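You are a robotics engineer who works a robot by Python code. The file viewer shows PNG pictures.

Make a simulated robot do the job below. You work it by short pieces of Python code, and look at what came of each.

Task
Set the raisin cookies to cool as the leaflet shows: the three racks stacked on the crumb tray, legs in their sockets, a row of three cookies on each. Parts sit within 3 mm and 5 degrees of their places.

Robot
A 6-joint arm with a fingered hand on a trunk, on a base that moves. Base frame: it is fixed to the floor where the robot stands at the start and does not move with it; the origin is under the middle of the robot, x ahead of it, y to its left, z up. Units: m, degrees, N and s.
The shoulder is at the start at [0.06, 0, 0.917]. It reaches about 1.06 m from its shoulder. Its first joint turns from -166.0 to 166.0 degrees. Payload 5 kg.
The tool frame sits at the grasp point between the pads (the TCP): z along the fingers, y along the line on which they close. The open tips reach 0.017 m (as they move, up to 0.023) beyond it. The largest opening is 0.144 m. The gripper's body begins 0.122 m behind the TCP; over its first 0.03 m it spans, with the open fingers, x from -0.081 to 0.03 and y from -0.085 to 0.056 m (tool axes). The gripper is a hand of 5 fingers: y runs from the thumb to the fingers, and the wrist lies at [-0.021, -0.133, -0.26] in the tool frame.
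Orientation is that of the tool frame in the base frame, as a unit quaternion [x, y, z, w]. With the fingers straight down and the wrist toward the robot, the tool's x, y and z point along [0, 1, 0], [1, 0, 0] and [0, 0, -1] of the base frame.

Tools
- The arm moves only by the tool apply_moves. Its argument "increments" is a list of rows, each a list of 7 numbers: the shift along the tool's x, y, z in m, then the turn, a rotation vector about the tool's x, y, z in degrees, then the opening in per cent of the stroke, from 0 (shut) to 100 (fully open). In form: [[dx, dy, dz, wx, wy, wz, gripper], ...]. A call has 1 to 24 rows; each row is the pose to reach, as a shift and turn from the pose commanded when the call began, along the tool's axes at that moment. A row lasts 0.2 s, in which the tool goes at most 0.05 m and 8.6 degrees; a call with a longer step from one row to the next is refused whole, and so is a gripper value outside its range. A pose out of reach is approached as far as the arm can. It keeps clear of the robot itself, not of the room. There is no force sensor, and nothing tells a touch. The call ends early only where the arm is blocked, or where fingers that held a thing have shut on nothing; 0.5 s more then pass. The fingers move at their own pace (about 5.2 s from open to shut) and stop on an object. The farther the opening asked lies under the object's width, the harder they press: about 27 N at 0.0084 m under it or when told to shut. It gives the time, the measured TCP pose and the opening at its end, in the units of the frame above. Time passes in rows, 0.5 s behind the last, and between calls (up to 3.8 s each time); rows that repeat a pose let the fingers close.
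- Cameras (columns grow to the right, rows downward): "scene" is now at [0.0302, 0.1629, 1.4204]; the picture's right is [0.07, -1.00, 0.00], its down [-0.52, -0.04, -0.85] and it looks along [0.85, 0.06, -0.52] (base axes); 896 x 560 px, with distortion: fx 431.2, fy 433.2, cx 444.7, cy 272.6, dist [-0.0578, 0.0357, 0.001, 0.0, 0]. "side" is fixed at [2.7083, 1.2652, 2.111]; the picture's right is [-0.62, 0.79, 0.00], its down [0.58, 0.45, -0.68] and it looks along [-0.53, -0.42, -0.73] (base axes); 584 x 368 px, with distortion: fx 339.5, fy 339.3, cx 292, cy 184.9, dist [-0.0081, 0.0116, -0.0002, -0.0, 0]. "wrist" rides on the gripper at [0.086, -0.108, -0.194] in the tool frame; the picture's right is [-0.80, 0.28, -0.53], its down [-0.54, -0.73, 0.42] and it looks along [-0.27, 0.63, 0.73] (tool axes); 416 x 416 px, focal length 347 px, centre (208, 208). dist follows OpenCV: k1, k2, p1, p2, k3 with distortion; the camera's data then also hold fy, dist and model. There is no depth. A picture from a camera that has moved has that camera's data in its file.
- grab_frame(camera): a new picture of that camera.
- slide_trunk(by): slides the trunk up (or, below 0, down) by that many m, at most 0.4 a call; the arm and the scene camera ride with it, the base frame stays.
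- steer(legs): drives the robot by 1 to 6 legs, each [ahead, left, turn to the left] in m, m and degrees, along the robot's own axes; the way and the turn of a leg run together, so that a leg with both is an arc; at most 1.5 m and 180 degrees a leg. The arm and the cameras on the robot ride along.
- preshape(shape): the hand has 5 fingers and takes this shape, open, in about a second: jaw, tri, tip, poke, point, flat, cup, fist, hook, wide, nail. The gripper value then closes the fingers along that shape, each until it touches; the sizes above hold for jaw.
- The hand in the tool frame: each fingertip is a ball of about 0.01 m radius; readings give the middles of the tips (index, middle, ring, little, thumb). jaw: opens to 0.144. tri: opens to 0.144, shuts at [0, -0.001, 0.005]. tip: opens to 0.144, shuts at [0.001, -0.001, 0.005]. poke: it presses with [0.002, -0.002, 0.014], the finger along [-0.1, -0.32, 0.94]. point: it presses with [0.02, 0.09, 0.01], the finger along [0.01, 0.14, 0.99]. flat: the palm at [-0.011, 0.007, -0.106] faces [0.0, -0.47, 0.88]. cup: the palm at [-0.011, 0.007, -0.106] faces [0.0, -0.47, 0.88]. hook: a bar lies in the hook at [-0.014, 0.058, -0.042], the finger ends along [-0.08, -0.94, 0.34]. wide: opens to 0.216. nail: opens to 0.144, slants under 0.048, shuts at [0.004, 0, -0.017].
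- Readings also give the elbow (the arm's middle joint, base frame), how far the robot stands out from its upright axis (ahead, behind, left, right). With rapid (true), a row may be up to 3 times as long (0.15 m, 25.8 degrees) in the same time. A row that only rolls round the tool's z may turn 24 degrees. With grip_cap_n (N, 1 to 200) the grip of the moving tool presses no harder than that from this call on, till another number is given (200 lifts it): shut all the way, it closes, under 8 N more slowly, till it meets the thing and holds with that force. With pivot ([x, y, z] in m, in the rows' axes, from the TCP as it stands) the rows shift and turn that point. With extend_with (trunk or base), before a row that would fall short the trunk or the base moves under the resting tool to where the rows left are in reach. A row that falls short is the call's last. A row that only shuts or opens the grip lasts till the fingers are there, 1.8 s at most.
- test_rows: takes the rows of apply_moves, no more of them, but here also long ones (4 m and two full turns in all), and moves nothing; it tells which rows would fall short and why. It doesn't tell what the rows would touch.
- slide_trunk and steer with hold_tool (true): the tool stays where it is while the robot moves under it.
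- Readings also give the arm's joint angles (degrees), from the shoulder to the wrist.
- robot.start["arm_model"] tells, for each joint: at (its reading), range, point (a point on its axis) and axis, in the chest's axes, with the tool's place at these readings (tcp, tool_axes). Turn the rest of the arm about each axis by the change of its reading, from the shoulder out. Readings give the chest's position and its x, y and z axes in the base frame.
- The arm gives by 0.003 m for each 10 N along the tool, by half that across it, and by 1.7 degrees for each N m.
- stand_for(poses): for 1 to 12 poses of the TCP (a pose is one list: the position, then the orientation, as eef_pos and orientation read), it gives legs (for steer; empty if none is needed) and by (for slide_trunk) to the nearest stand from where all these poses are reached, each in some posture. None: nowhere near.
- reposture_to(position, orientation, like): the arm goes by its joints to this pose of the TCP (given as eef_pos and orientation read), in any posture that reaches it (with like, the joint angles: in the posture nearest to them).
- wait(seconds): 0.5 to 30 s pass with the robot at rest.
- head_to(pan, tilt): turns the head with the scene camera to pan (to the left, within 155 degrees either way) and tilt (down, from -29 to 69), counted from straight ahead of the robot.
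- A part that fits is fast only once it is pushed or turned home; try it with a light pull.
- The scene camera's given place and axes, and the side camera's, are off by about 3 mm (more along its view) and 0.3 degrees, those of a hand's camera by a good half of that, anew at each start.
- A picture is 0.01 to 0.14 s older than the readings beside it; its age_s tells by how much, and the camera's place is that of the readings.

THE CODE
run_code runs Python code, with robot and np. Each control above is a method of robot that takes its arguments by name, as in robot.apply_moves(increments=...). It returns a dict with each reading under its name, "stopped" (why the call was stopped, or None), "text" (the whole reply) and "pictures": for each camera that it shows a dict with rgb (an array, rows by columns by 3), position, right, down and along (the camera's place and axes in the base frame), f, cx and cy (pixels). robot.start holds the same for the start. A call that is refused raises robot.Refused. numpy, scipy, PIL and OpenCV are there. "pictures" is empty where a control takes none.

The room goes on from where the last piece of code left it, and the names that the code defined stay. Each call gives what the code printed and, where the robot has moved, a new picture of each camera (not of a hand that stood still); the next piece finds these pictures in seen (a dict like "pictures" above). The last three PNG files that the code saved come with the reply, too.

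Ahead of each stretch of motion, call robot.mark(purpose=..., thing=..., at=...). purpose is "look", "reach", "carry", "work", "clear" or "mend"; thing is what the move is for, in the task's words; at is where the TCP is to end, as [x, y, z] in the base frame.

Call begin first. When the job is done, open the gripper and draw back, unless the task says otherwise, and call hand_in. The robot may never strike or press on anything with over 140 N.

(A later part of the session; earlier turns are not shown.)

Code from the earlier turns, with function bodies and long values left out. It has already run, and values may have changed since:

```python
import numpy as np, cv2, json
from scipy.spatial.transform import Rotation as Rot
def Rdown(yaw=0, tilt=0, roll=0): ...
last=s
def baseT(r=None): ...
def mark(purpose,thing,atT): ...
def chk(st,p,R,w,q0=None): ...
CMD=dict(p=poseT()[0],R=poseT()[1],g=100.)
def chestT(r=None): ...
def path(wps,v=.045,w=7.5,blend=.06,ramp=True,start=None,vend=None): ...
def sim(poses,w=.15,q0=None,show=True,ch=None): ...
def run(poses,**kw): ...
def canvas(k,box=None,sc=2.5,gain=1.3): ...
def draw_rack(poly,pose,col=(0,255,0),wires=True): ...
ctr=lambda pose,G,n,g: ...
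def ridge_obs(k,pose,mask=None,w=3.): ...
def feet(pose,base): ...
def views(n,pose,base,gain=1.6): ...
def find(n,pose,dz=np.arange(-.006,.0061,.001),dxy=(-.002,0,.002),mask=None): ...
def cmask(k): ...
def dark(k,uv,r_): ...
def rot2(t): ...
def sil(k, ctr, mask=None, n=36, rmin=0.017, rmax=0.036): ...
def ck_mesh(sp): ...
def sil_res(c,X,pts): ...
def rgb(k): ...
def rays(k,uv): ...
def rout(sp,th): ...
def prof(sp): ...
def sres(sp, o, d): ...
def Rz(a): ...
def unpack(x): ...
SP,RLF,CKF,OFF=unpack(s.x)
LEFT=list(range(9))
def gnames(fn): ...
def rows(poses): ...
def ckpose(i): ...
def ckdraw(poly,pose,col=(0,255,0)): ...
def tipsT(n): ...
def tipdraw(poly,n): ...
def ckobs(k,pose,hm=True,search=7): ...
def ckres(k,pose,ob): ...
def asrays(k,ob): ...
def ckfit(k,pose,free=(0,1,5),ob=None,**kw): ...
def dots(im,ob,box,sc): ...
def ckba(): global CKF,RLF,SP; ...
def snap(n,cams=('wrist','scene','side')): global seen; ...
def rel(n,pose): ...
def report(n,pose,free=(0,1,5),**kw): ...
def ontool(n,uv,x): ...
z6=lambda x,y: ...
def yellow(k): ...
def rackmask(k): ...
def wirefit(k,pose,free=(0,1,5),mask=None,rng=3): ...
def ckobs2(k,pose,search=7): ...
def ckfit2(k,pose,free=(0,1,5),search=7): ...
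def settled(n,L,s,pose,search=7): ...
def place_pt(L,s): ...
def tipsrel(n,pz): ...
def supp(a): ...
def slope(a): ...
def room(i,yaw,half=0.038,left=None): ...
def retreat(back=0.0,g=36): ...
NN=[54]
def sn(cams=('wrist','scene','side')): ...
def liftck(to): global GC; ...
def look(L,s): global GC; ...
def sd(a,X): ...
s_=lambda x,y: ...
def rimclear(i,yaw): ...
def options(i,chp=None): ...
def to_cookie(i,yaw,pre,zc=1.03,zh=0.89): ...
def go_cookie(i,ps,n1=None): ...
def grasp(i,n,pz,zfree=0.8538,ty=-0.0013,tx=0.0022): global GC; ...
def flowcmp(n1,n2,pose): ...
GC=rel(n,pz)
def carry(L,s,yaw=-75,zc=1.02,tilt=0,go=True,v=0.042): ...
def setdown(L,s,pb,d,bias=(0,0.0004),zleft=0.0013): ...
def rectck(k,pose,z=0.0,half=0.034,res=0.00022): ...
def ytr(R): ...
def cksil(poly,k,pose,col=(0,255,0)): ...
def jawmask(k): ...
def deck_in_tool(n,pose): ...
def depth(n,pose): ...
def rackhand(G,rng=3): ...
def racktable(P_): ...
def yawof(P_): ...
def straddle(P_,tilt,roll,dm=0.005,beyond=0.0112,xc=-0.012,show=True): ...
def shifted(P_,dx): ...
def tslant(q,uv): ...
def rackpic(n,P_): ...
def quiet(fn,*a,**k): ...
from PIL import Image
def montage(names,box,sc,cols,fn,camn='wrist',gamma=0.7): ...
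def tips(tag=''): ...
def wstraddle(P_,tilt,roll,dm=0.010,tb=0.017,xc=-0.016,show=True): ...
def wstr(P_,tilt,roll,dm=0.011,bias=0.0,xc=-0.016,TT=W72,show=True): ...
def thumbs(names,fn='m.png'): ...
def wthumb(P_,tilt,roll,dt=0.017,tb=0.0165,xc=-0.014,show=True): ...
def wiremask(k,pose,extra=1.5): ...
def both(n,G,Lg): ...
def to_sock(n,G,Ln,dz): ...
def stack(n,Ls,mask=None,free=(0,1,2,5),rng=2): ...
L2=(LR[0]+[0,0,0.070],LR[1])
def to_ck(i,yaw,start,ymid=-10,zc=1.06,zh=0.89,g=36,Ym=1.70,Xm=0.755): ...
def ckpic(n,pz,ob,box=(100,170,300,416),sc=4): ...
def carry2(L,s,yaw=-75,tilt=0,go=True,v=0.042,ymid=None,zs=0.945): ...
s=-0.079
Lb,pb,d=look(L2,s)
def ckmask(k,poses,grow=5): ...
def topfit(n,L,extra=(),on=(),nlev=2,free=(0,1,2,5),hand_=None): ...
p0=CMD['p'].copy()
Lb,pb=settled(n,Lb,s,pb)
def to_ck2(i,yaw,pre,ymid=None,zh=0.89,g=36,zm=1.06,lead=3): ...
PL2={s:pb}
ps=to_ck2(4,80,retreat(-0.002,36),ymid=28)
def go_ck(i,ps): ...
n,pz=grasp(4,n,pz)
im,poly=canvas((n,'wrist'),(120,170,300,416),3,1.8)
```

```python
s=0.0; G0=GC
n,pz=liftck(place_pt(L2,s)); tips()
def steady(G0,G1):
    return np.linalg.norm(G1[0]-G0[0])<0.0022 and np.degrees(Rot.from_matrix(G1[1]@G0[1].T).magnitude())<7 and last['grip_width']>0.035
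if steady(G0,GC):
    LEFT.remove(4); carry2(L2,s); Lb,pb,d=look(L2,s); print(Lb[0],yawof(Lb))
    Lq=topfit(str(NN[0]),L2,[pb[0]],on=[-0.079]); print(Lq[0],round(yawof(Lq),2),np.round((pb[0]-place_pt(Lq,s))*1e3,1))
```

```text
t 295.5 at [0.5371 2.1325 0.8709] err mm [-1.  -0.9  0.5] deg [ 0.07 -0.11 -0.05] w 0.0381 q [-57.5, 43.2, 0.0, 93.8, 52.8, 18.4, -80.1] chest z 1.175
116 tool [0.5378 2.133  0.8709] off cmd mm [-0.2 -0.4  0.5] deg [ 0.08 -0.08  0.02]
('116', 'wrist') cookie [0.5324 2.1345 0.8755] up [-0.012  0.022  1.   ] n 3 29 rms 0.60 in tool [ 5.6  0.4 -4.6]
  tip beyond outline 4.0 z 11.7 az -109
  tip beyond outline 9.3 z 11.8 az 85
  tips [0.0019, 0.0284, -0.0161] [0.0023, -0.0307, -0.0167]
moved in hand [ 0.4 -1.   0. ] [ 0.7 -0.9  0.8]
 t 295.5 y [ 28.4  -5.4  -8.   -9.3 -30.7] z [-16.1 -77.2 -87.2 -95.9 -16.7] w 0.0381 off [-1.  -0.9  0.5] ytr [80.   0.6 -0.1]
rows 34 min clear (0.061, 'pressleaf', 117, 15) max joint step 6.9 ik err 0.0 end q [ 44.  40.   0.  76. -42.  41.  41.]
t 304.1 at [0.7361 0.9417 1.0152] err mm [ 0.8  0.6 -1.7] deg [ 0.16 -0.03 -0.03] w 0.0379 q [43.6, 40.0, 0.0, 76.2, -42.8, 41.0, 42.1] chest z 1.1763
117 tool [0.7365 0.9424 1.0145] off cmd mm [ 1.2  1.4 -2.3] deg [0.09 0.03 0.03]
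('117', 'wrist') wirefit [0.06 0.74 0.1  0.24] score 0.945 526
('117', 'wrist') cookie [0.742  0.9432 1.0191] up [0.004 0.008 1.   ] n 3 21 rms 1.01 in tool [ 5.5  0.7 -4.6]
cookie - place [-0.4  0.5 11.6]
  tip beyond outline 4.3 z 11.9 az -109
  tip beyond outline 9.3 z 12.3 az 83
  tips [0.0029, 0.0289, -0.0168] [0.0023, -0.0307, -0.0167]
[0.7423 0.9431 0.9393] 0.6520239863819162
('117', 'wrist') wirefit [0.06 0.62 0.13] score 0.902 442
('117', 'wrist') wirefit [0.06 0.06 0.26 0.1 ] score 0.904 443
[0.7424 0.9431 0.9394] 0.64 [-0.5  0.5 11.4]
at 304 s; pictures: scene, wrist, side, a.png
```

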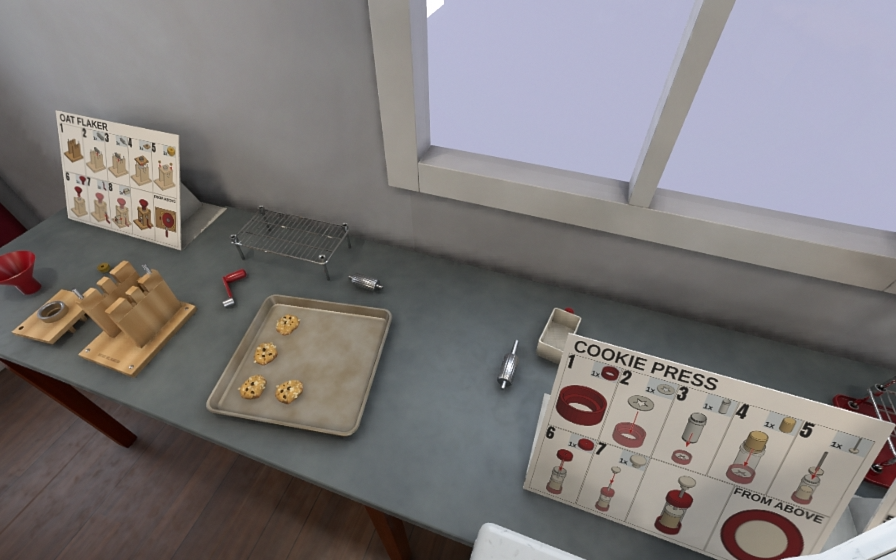

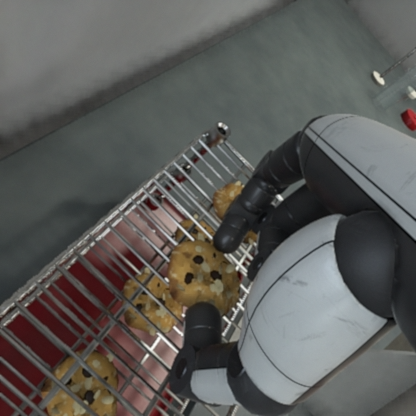

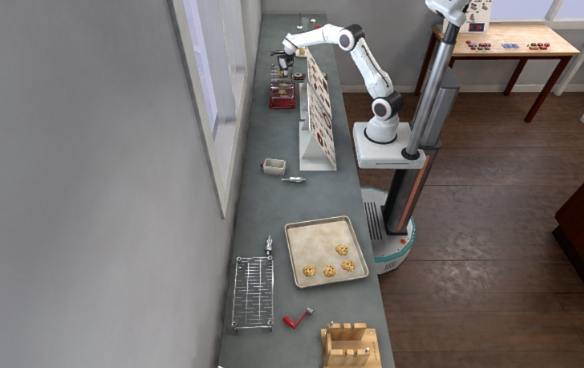

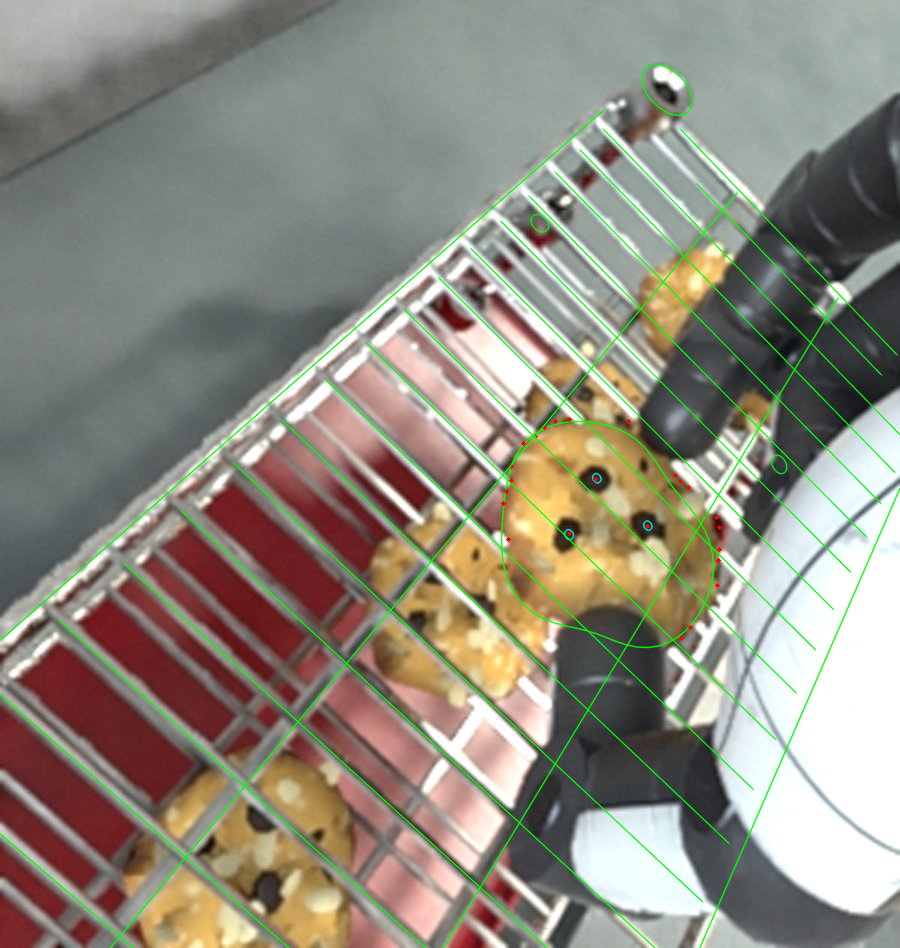

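```python
Lb,pb=setdown(Lb,s,pb,d,bias=(0,0.0002),zleft=0.001); tips()
for i in LEFT: options(i)
```

```text
t 305.0 at [0.7368 0.9407 1.0037] err mm [ 1.2 -0.1 -2.6] deg [ 0.25  0.03 -0.03] w 0.0379 q [43.6, 41.0, 0.0, 76.2, -43.2, 40.0, 43.3] chest z 1.1762
open to 32.595155709342556
t 306.5 at [0.7368 0.9407 1.0042] err mm [ 1.2 -0.1 -2.1] deg [ 0.16 -0.03 -0.03] w 0.0451 q [43.6, 40.9, 0.0, 76.3, -43.3, 40.0, 43.3] chest z 1.1762
118 tool [0.7375 0.9406 1.0033] off cmd mm [ 1.8 -0.2 -3. ] deg [ 0.16  0.01 -0.08]
('118', 'wrist') wirefit [ 0.28 -0.99 -0.06 -0.25] score 0.961 486
('118', 'wrist') cookie [0.7434 0.9419 1.0075] up [0. 0. 1.] n 3 27 rms 1.47 in tool [ 6.1  0.2 -4.2]
cookie - place [0.8 0.1 0. ]
  tip beyond outline 9.7 z 11.6 az -108
  tip beyond outline 13.7 z 12.4 az 84
  tips [0.0025, 0.0339, -0.0159] [0.0022, -0.0354, -0.0165]
 t 306.5 y [ 33.9  -5.9  -9.4 -11.8 -35.4] z [-15.9 -69.3 -80.9 -89.6 -16.5] w 0.0451 off [ 1.2 -0.1 -2.1] ytr [-75.    0.1   0.1]
5 yaw 40 loc 55 nb 34 rim -8 [-73.  41.   0. 102. -81.  23.  96.] 0.0
5 yaw 50 loc 65 nb 28 rim -2 [-70.  40.   0. 103. -86.  14.  95.] 0.0
5 yaw 60 loc 75 nb 21 rim 6 [-68.  40.   0. 104.  90.  -5. -81.] 0.0
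5 yaw 70 loc 85 nb 16 rim 17 [-65.  40.   0. 103.  89.   3. -94.] 0.0
5 yaw 80 loc 95 nb 11 rim 29 [-63.  41.   0. 101.  76.  12. -96.] 0.0
5 yaw 90 loc 105 nb 8 rim 42 [ -61.   42.    0.   99.   67.   21. -100.] 0.0
5 yaw 100 loc 115 nb 7 rim 56 [ -59.   44.    0.   95.   58.   30. -106.] 0.0
6 yaw -70 loc 88 nb 41 rim -17 [-69.  87.   0.  12. -62. 112. 101.] 0.0729
6 yaw -60 loc 98 nb 34 rim -15 [-70.  87.   0.  12. -64. 110.  94.] 0.0619
6 yaw -50 loc 108 nb 28 rim -12 [-70.  88.   0.  12. -66. 107.  88.] 0.0499
6 yaw 80 loc 58 nb 54 rim 2 [-56.  63.   0.  60.  25.  31. -57.] 0.0
6 yaw 90 loc 68 nb 54 rim 1 [-55.  65.   0.  54.  27.  40. -72.] 0.0
6 yaw 100 loc 78 nb 47 rim 1 [-54.  70.   0.  46.  26.  51. -84.] 0.0
6 yaw 110 loc 88 nb 41 rim 0 [-53.  76.   0.  34.  21.  64. -93.] 0.0
6 yaw 120 loc 98 nb 34 rim 1 [ -52.   88.    0.   12.   14.   80. -101.] 0.0047
7 yaw -60 loc 61 nb 33 rim -34 [-75.  87.   0.  12. -66. 118.  94.] 0.049
7 yaw -50 loc 71 nb 27 rim -30 [-76.  88.   0.  12. -68. 115.  88.] 0.0375
7 yaw -40 loc 81 nb 20 rim -24 [-76.  88.   0.  12. -70. 112.  81.] 0.0252
7 yaw -30 loc 91 nb 15 rim -16 [-77.  88.   0.  12. -70. 108.  75.] 0.0123
7 yaw -20 loc 101 nb 11 rim -5 [-77.  84.   0.  19. -68. 100.  73.] 0.0
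7 yaw -10 loc 111 nb 8 rim 6 [-77.  73.   0.  41. -63.  82.  79.] 0.0
7 yaw 120 loc 61 nb 33 rim -17 [ -57.   69.    0.   48.   26.   62. -102.] 0.0
8 yaw -70 loc 94 nb 4 rim -27 [-79.  87.   0.  12. -68. 131.  99.] 0.036
8 yaw -60 loc 104 nb 7 rim -26 [-80.  88.   0.  12. -71. 129.  92.] 0.0263
8 yaw -50 loc 114 nb 11 rim -22 [-81.  88.   0.  12. -73. 126.  85.] 0.0154
8 yaw 70 loc 54 nb 14 rim -4 [-70.  47.   0.  89.  -2.   8.  -2.] 0.0
8 yaw 80 loc 64 nb 8 rim -7 [-68.  48.   0.  88.  40.  12. -55.] 0.0
8 yaw 90 loc 74 nb 5 rim -9 [-66.  50.   0.  85.  48.  21. -77.] 0.0
8 yaw 100 loc 84 nb 3 rim -9 [-64.  52.   0.  81.  46.  30. -89.] 0.0
8 yaw 110 loc 94 nb 4 rim -9 [-63.  54.   0.  76.  42.  40. -98.] 0.0
8 yaw 120 loc 104 nb 7 rim -8 [ -62.   57.    0.   70.   36.   50. -106.] 0.0
at 307 s; pictures: scene, wrist, side, a.png
```

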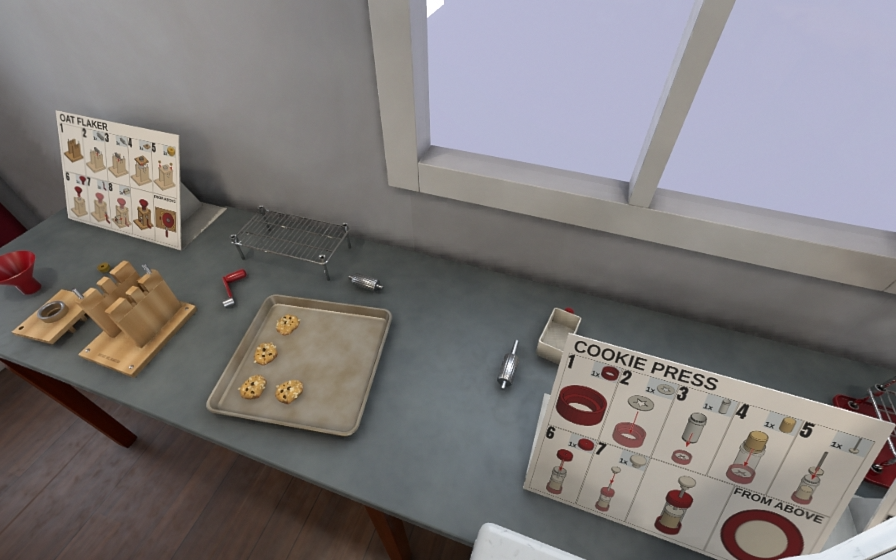

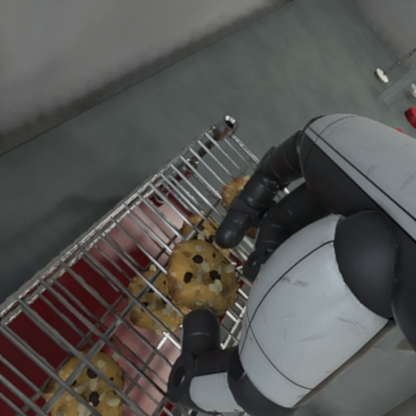

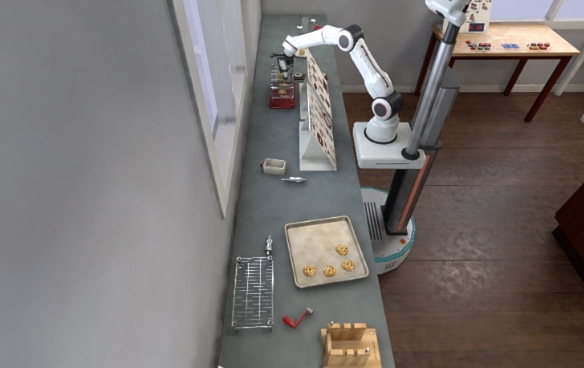

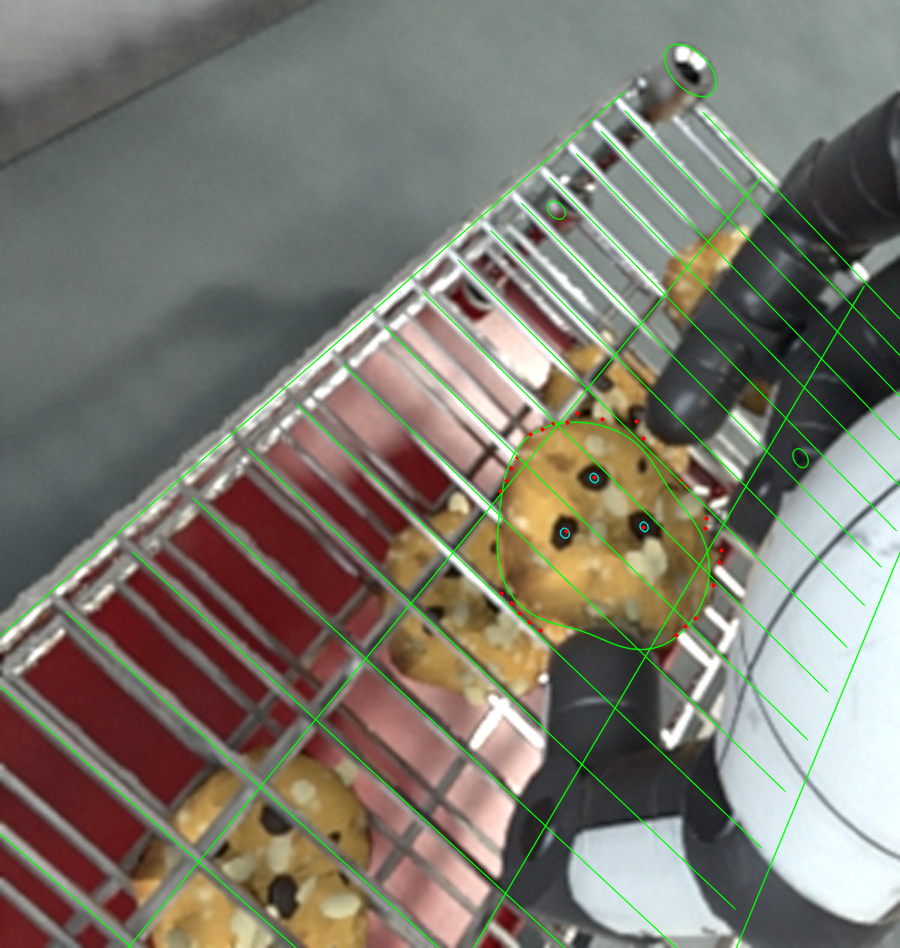

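```python
PL2[s]=pb
ps=to_ck2(5,85,retreat(0.001,34),ymid=30); sim(ps,0.10,show=False)
n,pz=go_ck(5,ps)
n,pz=grasp(5,n,pz,zfree=0.8543,tx=0.0005,ty=-0.0005); tips()
im,poly=canvas((n,'wrist'),(120,170,300,416),3,1.8); ckdraw(poly,pz); Image.fromarray(im).save('b.png')
```

```text
rows 35 min clear (0.065, 'pressleaf', 117, 15) max joint step 7.7 ik err 0.0 end q [-63.  38.   0. 100.  55.  18. -82.]
t 309.3 at [0.7526 1.2464 1.0664] err mm [0.9 0.  1.5] deg [-0.22  0.04 -0.01] w 0.0512 q [24.6, 9.4, 0.0, 113.9, -31.0, 26.1, 28.0] chest z 1.1767
119 tool [0.7528 1.2465 1.066 ] off cmd mm [1.2 0.1 1.1] deg [-0.24  0.11  0.07]
t 315.3 at [0.469  2.1318 0.8922] err mm [0.3 1.1 2.2] deg [-0.01  0.13  0.24] w 0.0512 q [-62.4, 37.4, 0.0, 100.7, 56.2, 18.1, -83.4] chest z 1.1759
120 tool [0.4684 2.1312 0.8908] off cmd mm [-0.3  0.5  0.8] deg [-0.04  0.14  0.15]
('120', 'wrist') cookie [0.4681 2.1306 0.8632] up [0. 0. 1.] n 3 39 rms 1.16 in tool [ 0.1 -0.3 27.6]
vs map [-0.5 -0.1  0. ]
  tip beyond outline 11.1 z 39.9 az -75
  tip beyond outline 13.4 z 43.1 az 98
  tips [0.0021, 0.0358, -0.0127] [0.0026, -0.0368, -0.015]
shift [ 0.2612 -0.2694] zoff 1.5199992177796773
t 317.8 at [0.4698 2.132  0.8583] err mm [0.9 1.6 5.1] deg [ 0.46  0.21 -0.02] w 0.041 q [-62.2, 41.3, 0.0, 100.1, 69.4, 16.7, -96.3] chest z 1.176
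121 tool [0.4696 2.1319 0.8574] off cmd mm [0.7 1.5 4.2] deg [0.28 0.17 0.09]
('121', 'wrist') cookie [0.4671 2.1308 0.8632] up [0. 0. 1.] n 3 38 rms 1.27 in tool [ 2.4 -1.3 -5.8]
  tip beyond outline 6.2 z 10.6 az -82
  tip beyond outline 8.9 z 11.6 az 99
  tips [0.0023, 0.0303, -0.0166] [0.0019, -0.0331, -0.0171]
 t 317.8 y [ 30.3  -6.2 -10.4  -8.7 -33.1] z [-16.6 -76.9 -86.6 -94.6 -17.1] w 0.041 off [0.9 1.6 5.1] ytr [85.   0.3  0.2]
at 318 s; pictures: scene, wrist, side, a.png, b.png
```

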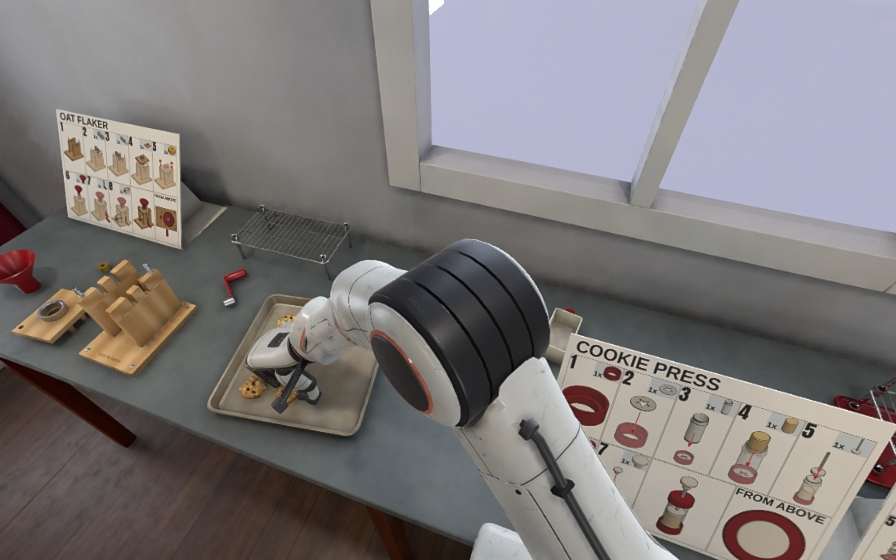

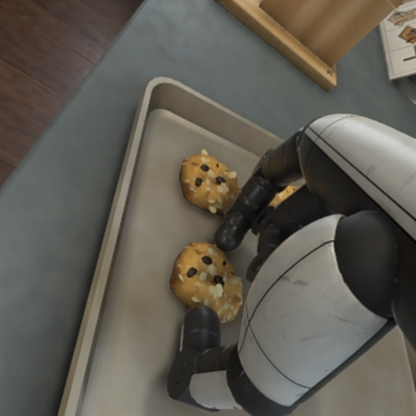

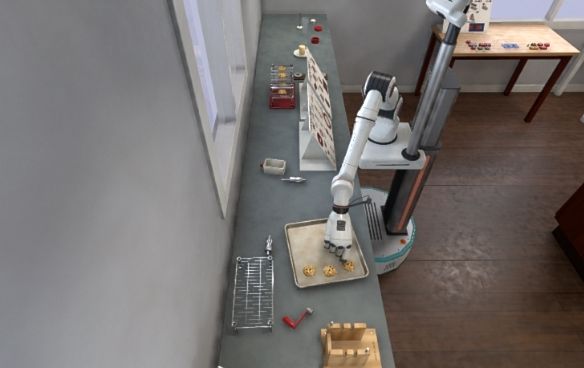

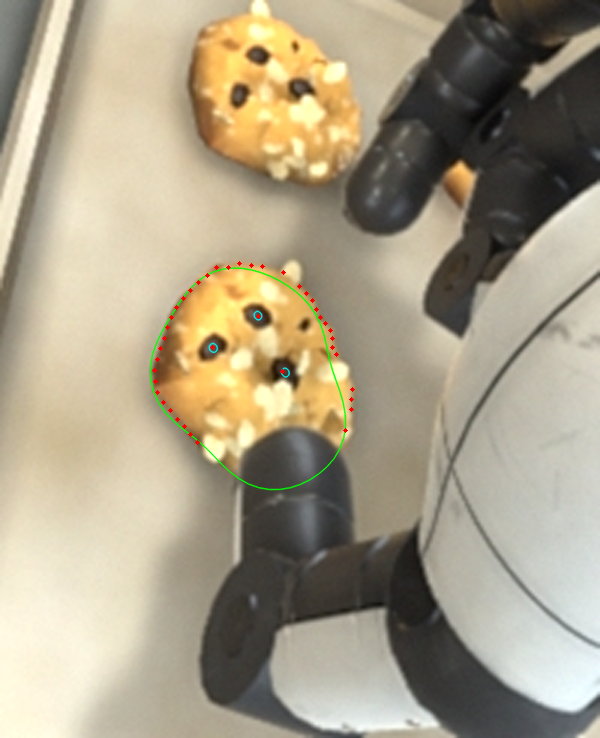

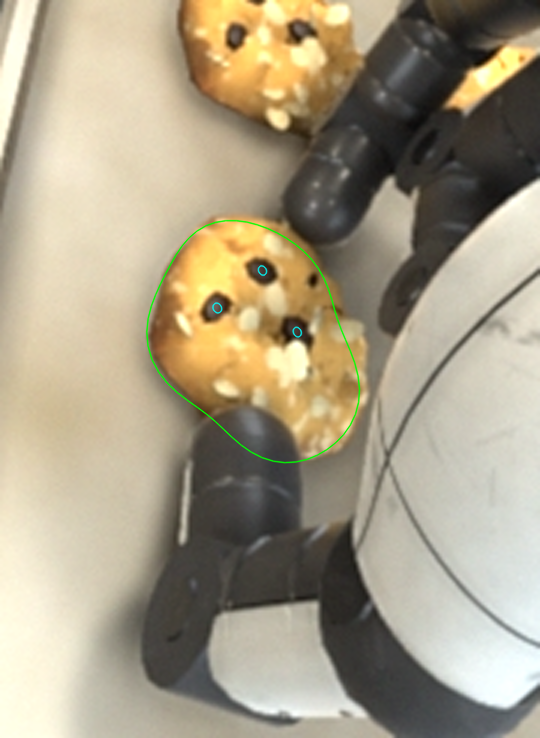

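```python
s=0.079; G0=GC
n,pz=liftck(place_pt(L2,s)); tips()
if steady(G0,GC):
    LEFT.remove(5); carry2(L2,s); Lb,pb,d=look(L2,s); print(Lb[0],yawof(Lb))
    Lq=topfit(str(NN[0]),L2,[pb[0]],on=[-0.079,0]); print(Lq[0],round(yawof(Lq),2),np.round((pb[0]-place_pt(Lq,s))*1e3,1))
```

```text
t 318.8 at [0.4698 2.1315 0.8713] err mm [1.  1.1 0.6] deg [-0.01  0.13  0.18] w 0.0398 q [-62.2, 39.6, 0.0, 100.5, 63.1, 17.2, -90.3] chest z 1.1759
122 tool [0.4697 2.131  0.8718] off cmd mm [0.8 0.6 1.1] deg [0.07 0.07 0.15]
('122', 'wrist') cookie [0.4669 2.1294 0.8776] up [0.002 0.056 0.998] n 3 38 rms 1.16 in tool [ 2.7 -1.9 -5.7]
  tip beyond outline 6.1 z 12.5 az -82
  tip beyond outline 8.8 z 10.1 az 100
  tips [0.0022, 0.0302, -0.0168] [0.002, -0.033, -0.0172]
moved in hand [ 0.3 -0.6  0. ] [ 3. -0.  0.]
 t 318.8 y [ 30.2  -3.7  -7.1  -9.  -33. ] z [-16.8 -81.5 -90.8 -97.9 -17.2] w 0.0398 off [1.  1.1 0.6] ytr [85.2  0.7  0.1]
rows 33 min clear (0.061, 'pressleaf', 117, 16) max joint step 8.6 ik err 0.0 end q [ 38.  33.   0.  88. -49.  40.  54.]
t 326.3 at [0.7393 1.0156 1.0137] err mm [ 1.2 -2.9 -2.6] deg [ 0.1   0.06 -0.03] w 0.0399 q [38.4, 32.6, 0.0, 88.5, -49.2, 39.6, 54.0] chest z 1.1757
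123 tool [0.7383 1.0178 1.0133] off cmd mm [ 0.2 -0.8 -2.9] deg [ 0.32 -0.   -0.1 ]
('123', 'wrist') wirefit [1.69 2.9  1.32 0.77] score 1.264 452
('123', 'wrist') cookie [0.7405 1.0208 1.0191] up [ 0.013 -0.037  0.999] n 3 24 rms 1.26 in tool [ 2.9 -2.3 -5.7]
cookie - place [-1.9 -2.6  9.7]
  tip beyond outline 6.1 z 11.8 az -81
  tip beyond outline 8.2 z 10.4 az 100
  tips [0.0034, 0.0297, -0.0165] [0.002, -0.033, -0.0172]
[0.744  0.9449 0.9405] 1.1819976146883304
('123', 'wrist') wirefit [ 7.11  1.55 -0.59] score 1.074 297
('123', 'wrist') wirefit [0.38 0.91 0.92 0.22] score 1.079 343
[0.7498 0.9453 0.9401] 0.05 [-9.3 -3.1 10.2]
at 326 s; pictures: scene, wrist, side, a.png
```

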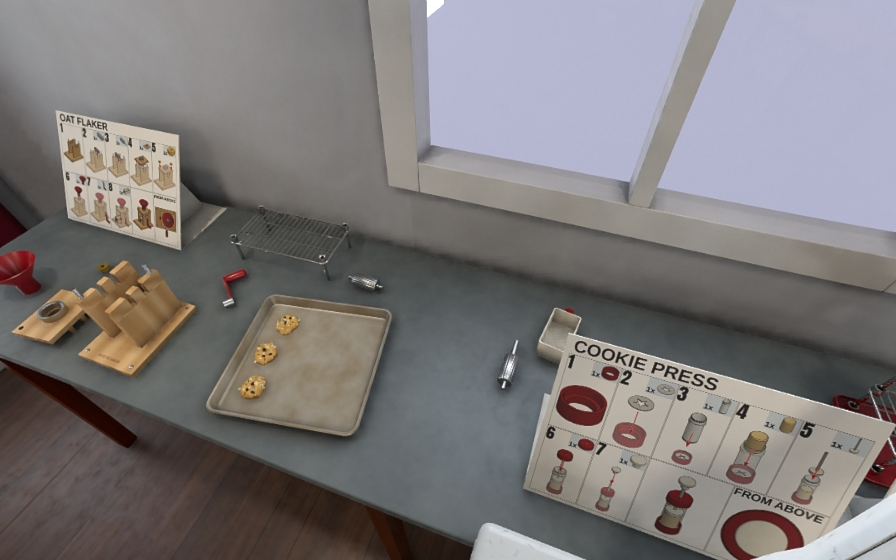

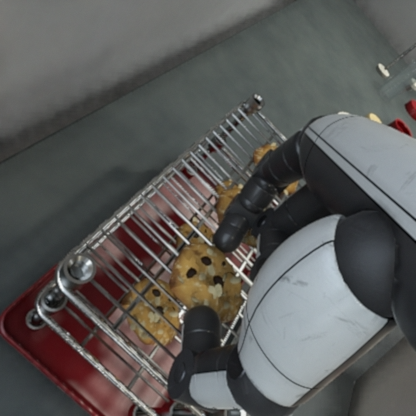

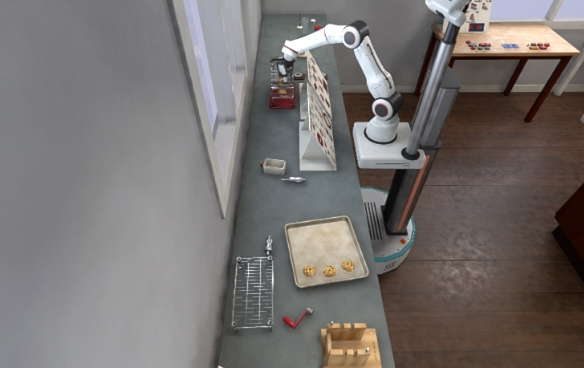

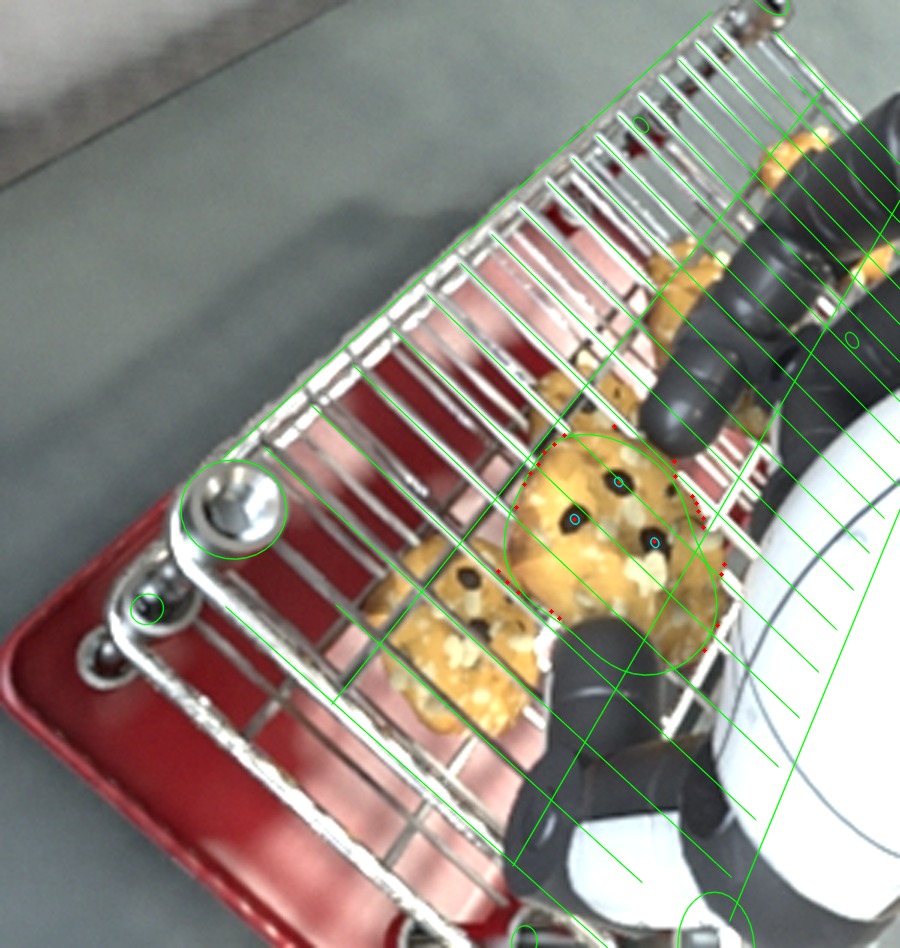

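```python
n=str(NN[0]); k=(n,'wrist'); ims=[]
fits=[Lb,wirefit(k,L2,free=(0,1),rng=3),wirefit(k,L2,free=(0,1,5),rng=3),wirefit(k,L2,free=(0,1,2),rng=3)]
for Lq in fits:
    print(Lq[0],round(yawof(Lq),2),np.round((pb[0]-place_pt(Lq,s))*1e3,1))
    row=[]
    for box in [(45,235,115,305),(215,80,285,150),(200,346,270,416)]:
        im,poly=canvas(k,box,6,1.4); draw_rack(poly,Lq); row.append(im)
    ims.append(np.vstack(row))
Image.fromarray(np.hstack(ims)).save('a.png')
```

```text
('123', 'wrist') wirefit [0.63 1.78] score 1.153 452
('123', 'wrist') wirefit [0.58 1.78 0.22] score 1.155 452
('123', 'wrist') wirefit [0.8  2.81 1.2 ] score 1.233 452
[0.744  0.9449 0.9405] 1.18 [-1.9 -2.6  9.7]
[0.7429 0.9443 0.9392] 0.41 [-1.9 -2.1 11.1]
[0.7428 0.9442 0.9392] 0.63 [-1.5 -1.9 11.1]
[0.743  0.9454 0.9404] 0.41 [-2.  -3.1  9.9]
at 326 s; pictures: a.png
```

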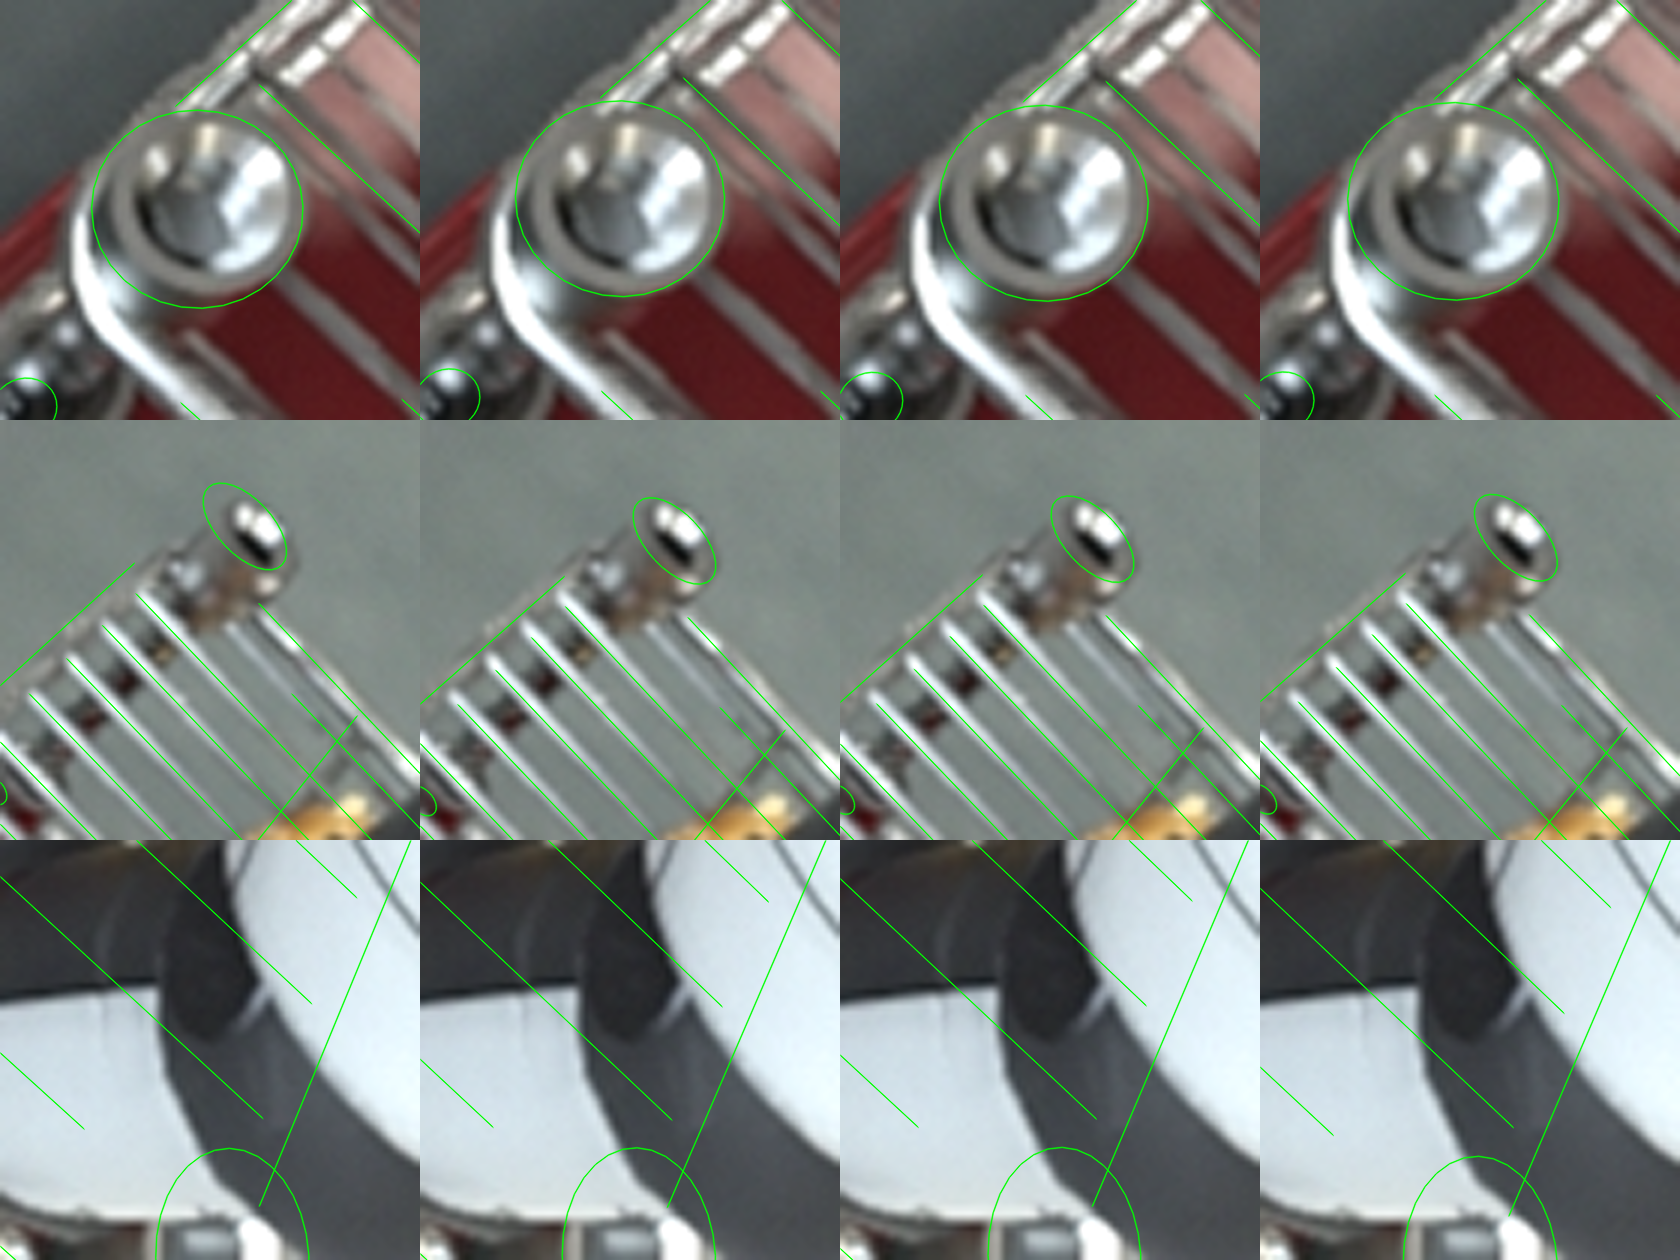

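```python
Lb=fits[2]; d=np.array([-0.0015,-0.0020,0.0108])
def settled(n,L,s,pose,search=7):
    k=(n,'wrist'); L=wirefit(k,L,free=(0,1,5),rng=3); Lz=wirefit(k,L,free=(0,1,2),rng=0.5)
    for Lq in (Lz,L):
        t=place_pt(Lq,s); pb,ob=ckfit2(k,(np.r_[pose[0][:2],t[2]],Rz(np.arctan2(pose[1][1,0],pose[1][0,0]))),search=search); print('cookie - place',np.round((pb[0]-t)*1e3,1),Lq[0],round(yawof(Lq),2))
    im,poly=canvas(k,(0,80,300,416),3,1.7); ckdraw(poly,pb); dots(im,ob,(0,80,300,416),3); draw_rack(poly,L); Image.fromarray(im).save('a.png')
    return L,pb
Lb,pb=setdown(Lb,s,pb,d,bias=(-0.0003,0.0),zleft=0.001); tips()
```

```text
t 328.0 at [0.7396 1.021  1.0044] err mm [ 0.3  0.4 -2.1] deg [ 0.    0.   -0.03] w 0.0399 q [38.0, 33.0, 0.0, 89.4, -50.5, 38.6, 56.4] chest z 1.1756
open to 34.74048442906575
t 329.5 at [0.7395 1.0201 1.0033] err mm [ 0.2 -0.4 -3.2] deg [ 0.06 -0.1   0.08] w 0.0501 q [38.0, 32.9, 0.0, 89.4, -50.6, 38.5, 56.4] chest z 1.1757
124 tool [0.7393 1.0208 1.0053] off cmd mm [ 0.   0.2 -1.2] deg [ 0.07  0.03 -0.08]
('124', 'wrist') wirefit [ 0.16 -1.36 -0.36] score 1.023 448
('124', 'wrist') wirefit [-2.3   1.5   1.92] score 1.192 430
('124', 'wrist') cookie [0.7416 1.0237 1.01  ] up [0. 0. 1.] n 3 19 rms 1.06 in tool [ 3.  -2.3 -4.6]
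cookie - place [1.3 0.6 0. ] [0.7406 0.9446 0.9411] 0.27
('124', 'wrist') cookie [0.7411 1.0224 1.008 ] up [0. 0. 1.] n 3 20 rms 0.91 in tool [ 2.2 -1.1 -2.7]
cookie - place [-1.5  0.8  0. ] [0.7429 0.9431 0.9392] 0.27
  tip beyond outline 9.2 z 10.9 az -83
  tip beyond outline 12.3 z 13.4 az 95
  tips [0.0026, 0.0335, -0.0137] [0.0026, -0.0358, -0.0161]
 t 329.5 y [ 33.5  -4.2  -9.5 -10.8 -35.8] z [-13.7 -70.3 -82.2 -91.  -16.1] w 0.0501 off [ 0.2 -0.4 -3.2] ytr [-74.9   0.    0.1]
at 330 s; pictures: scene, wrist, side, a.png
```

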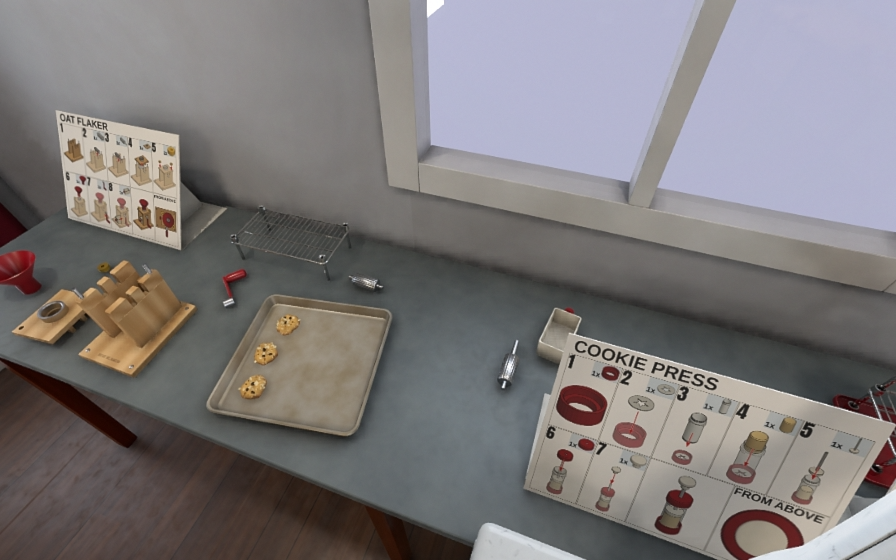

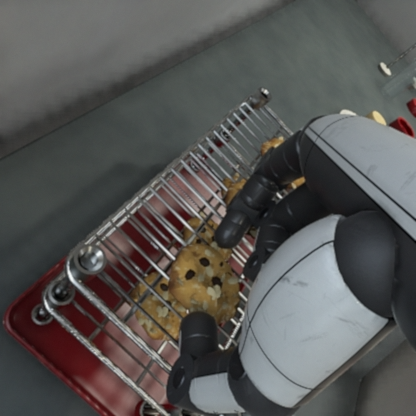

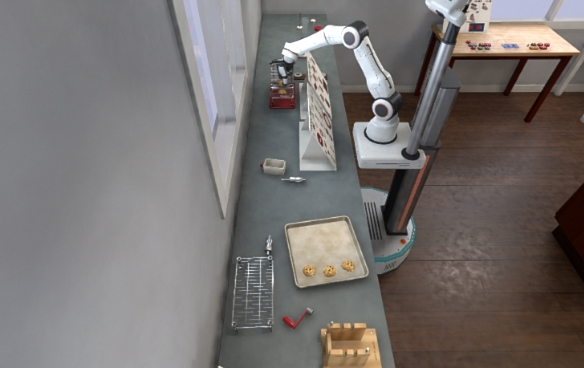

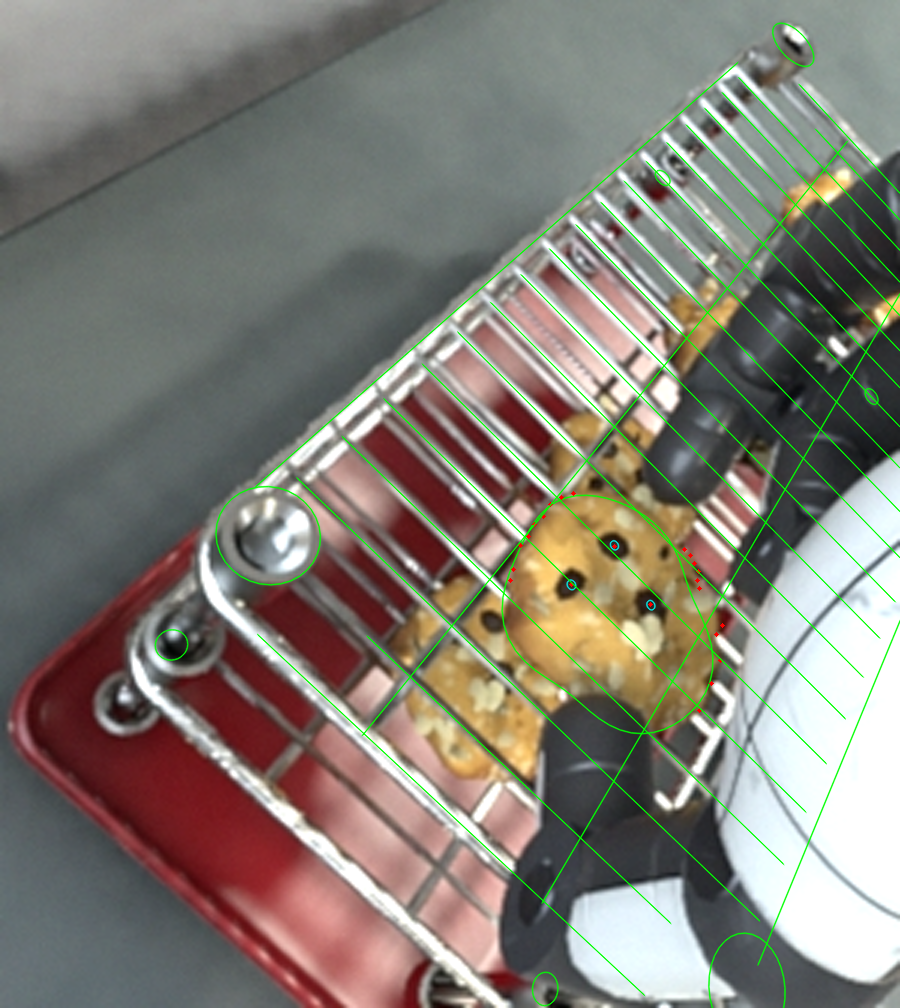

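```python
PL2[s]=pb
ch0=chestT()[0]; print(ch0,baseT())
for i,ys in [(8,range(25,90,5)),(7,range(-15,25,5)),(6,range(50,115,10))]:
    for y in ys:
        loc=(y-np.degrees(CKF[i,2]))%180; o=[]
        for st in [(0.159,1.513),(0.159,1.58),(0.21,1.55),(0.10,1.55)]:
            chp=np.r_[np.array(st)+ch0[:2]-baseT()[:2],ch0[2]]
            q,e,_=chk(chp,np.r_[CKF[i,:2],0.857],Rdown(y),0.06,q0=np.array([-55,45,0,90,-40,30,40.]) if y<62 else np.array([-50,45,0,90,40,30,-50.]))
            o.append('q4 %3d q5 %4d q6 %3d%s'%(q[3],q[4],q[5],' X' if e>0.001 else '  '))
        print(i,'yaw',y,'loc',int(loc),'nb',room(i,y)[0],'rim',rimclear(i,y),' | '.join(o))
```

```text
[0.1604 1.5134 1.1757] [ 0.1592  1.5131 -0.7   ]
8 yaw 25 loc 9 nb 7 rim -18 q4  81 q5  -66 q6  43   | q4  97 q5  -74 q6  37   | q4  92 q5  -71 q6  42   | q4  87 q5  -68 q6  37  
8 yaw 30 loc 14 nb 8 rim -17 q4  84 q5  -66 q6  38   | q4  99 q5  -76 q6  33   | q4  94 q5  -72 q6  38   | q4  89 q5  -68 q6  32  
8 yaw 35 loc 19 nb 9 rim -15 q4  85 q5  -66 q6  33   | q4 100 q5  -78 q6  29   | q4  96 q5  -74 q6  33   | q4  90 q5  -69 q6  27  
8 yaw 40 loc 24 nb 12 rim -13 q4  87 q5  -66 q6  29   | q4 102 q5  -80 q6  24   | q4  98 q5  -76 q6  29   | q4  91 q5  -68 q6  23  
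8 yaw 45 loc 29 nb 14 rim -10 q4  88 q5  -65 q6  24   | q4 102 q5  -83 q6  20   | q4  99 q5  -77 q6  24   | q4  92 q5  -67 q6  19  
8 yaw 50 loc 34 nb 17 rim -6 q4  89 q5  -63 q6  20   | q4 103 q5  -85 q6  16   | q4 100 q5  -79 q6  20   | q4  93 q5  -63 q6  14  
8 yaw 55 loc 39 nb 20 rim -2 q4  89 q5  -58 q6  15   | q4 104 q5  -88 q6  11   | q4 100 q5  -80 q6  16   | q4  93 q5  -55 q6  10  
8 yaw 60 loc 44 nb 23 rim 0 q4  90 q5  -50 q6  12   | q4 104 q5  -92 q6   7   | q4 101 q5  -81 q6  11   | q4  93 q5  -35 q6   7  
8 yaw 65 loc 49 nb 26 rim -1 q4  90 q5  -31 q6   9   | q4 104 q5   82 q6  -3   | q4 101 q5  104 q6  -7   | q4  93 q5    3 q6   6  
8 yaw 70 loc 54 nb 29 rim -4 q4  89 q5   -1 q6   7   | q4 103 q5   97 q6   2   | q4 101 q5  115 q6  -3   | q4  92 q5   35 q6   8  
8 yaw 75 loc 59 nb 32 rim -6 q4  89 q5   26 q6   9   | q4 103 q5   84 q6   6   | q4 101 q5   54 q6   2   | q4  91 q5   48 q6  12  
8 yaw 80 loc 64 nb 36 rim -7 q4  88 q5   41 q6  12   | q4 102 q5   78 q6  10   | q4 100 q5   70 q6   6   | q4  90 q5   52 q6  16  
8 yaw 85 loc 69 nb 39 rim -8 q4  87 q5   46 q6  16   | q4 101 q5   73 q6  15   | q4  99 q5   70 q6  11   | q4  88 q5   52 q6  20  
7 yaw -15 loc 106 nb 9 rim 0 q4  35 q5  -65 q6  89   | q4  65 q5  -63 q6  74   | q4  58 q5  -63 q6  81   | q4  46 q5  -63 q6  80  
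7 yaw -10 loc 111 nb 8 rim 6 q4  42 q5  -63 q6  82   | q4  68 q5  -63 q6  69   | q4  62 q5  -63 q6  75   | q4  52 q5  -63 q6  74  
7 yaw -5 loc 116 nb 8 rim 12 q4  48 q5  -63 q6  75   | q4  72 q5  -64 q6  64   | q4  66 q5  -63 q6  70   | q4  56 q5  -62 q6  68  
7 yaw 0 loc 121 nb 8 rim 19 q4  53 q5  -62 q6  69   | q4  75 q5  -64 q6  59   | q4  70 q5  -64 q6  65   | q4  60 q5  -62 q6  62  
7 yaw 5 loc 126 nb 7 rim 26 q4  57 q5  -62 q6  63   | q4  78 q5  -65 q6  54   | q4  73 q5  -64 q6  60   | q4  64 q5  -62 q6  57  
7 yaw 10 loc 131 nb 5 rim 33 q4  61 q5  -61 q6  58   | q4  81 q5  -66 q6  50   | q4  76 q5  -65 q6  55   | q4  67 q5  -61 q6  52  
7 yaw 15 loc 136 nb 4 rim 33 q4  64 q5  -61 q6  53   | q4  83 q5  -66 q6  45   | q4  79 q5  -65 q6  50   | q4  70 q5  -61 q6  47  
7 yaw 20 loc 141 nb 4 rim 28 q4  67 q5  -60 q6  48   | q4  85 q5  -67 q6  40   | q4  81 q5  -66 q6  45   | q4  72 q5  -61 q6  42  
6 yaw 50 loc 28 nb 35 rim 0 q4  67 q5  -28 q6  22   | q4  83 q5  -32 q6  13   | q4  83 q5  -44 q6  16   | q4  67 q5  -17 q6  20  
6 yaw 60 loc 38 nb 41 rim 7 q4  66 q5   -5 q6  20   | q4  83 q5    9 q6  11   | q4  83 q5  -11 q6  11   | q4  66 q5    6 q6  21  
6 yaw 70 loc 48 nb 48 rim 6 q4  64 q5   15 q6  23   | q4  81 q5   34 q6  17   | q4  81 q5   26 q6  14   | q4  63 q5   22 q6  26  
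6 yaw 80 loc 58 nb 54 rim 2 q4  61 q5   25 q6  31   | q4  78 q5   41 q6  25   | q4  79 q5   39 q6  22   | q4  59 q5   27 q6  35  
6 yaw 90 loc 68 nb 54 rim 1 q4  55 q5   28 q6  40   | q4  73 q5   40 q6  35   | q4  75 q5   41 q6  31   | q4  52 q5   28 q6  45  
6 yaw 100 loc 78 nb 47 rim 1 q4  47 q5   26 q6  51   | q4  67 q5   36 q6  45   | q4  70 q5   38 q6  40   | q4  42 q5   24 q6  56  
6 yaw 110 loc 88 nb 41 rim 0 q4  35 q5   21 q6  64   | q4  60 q5   31 q6  55   | q4  63 q5   33 q6  51   | q4  26 q5   18 q6  71  
at 330 s; pictures: none, as the robot has not moved
```

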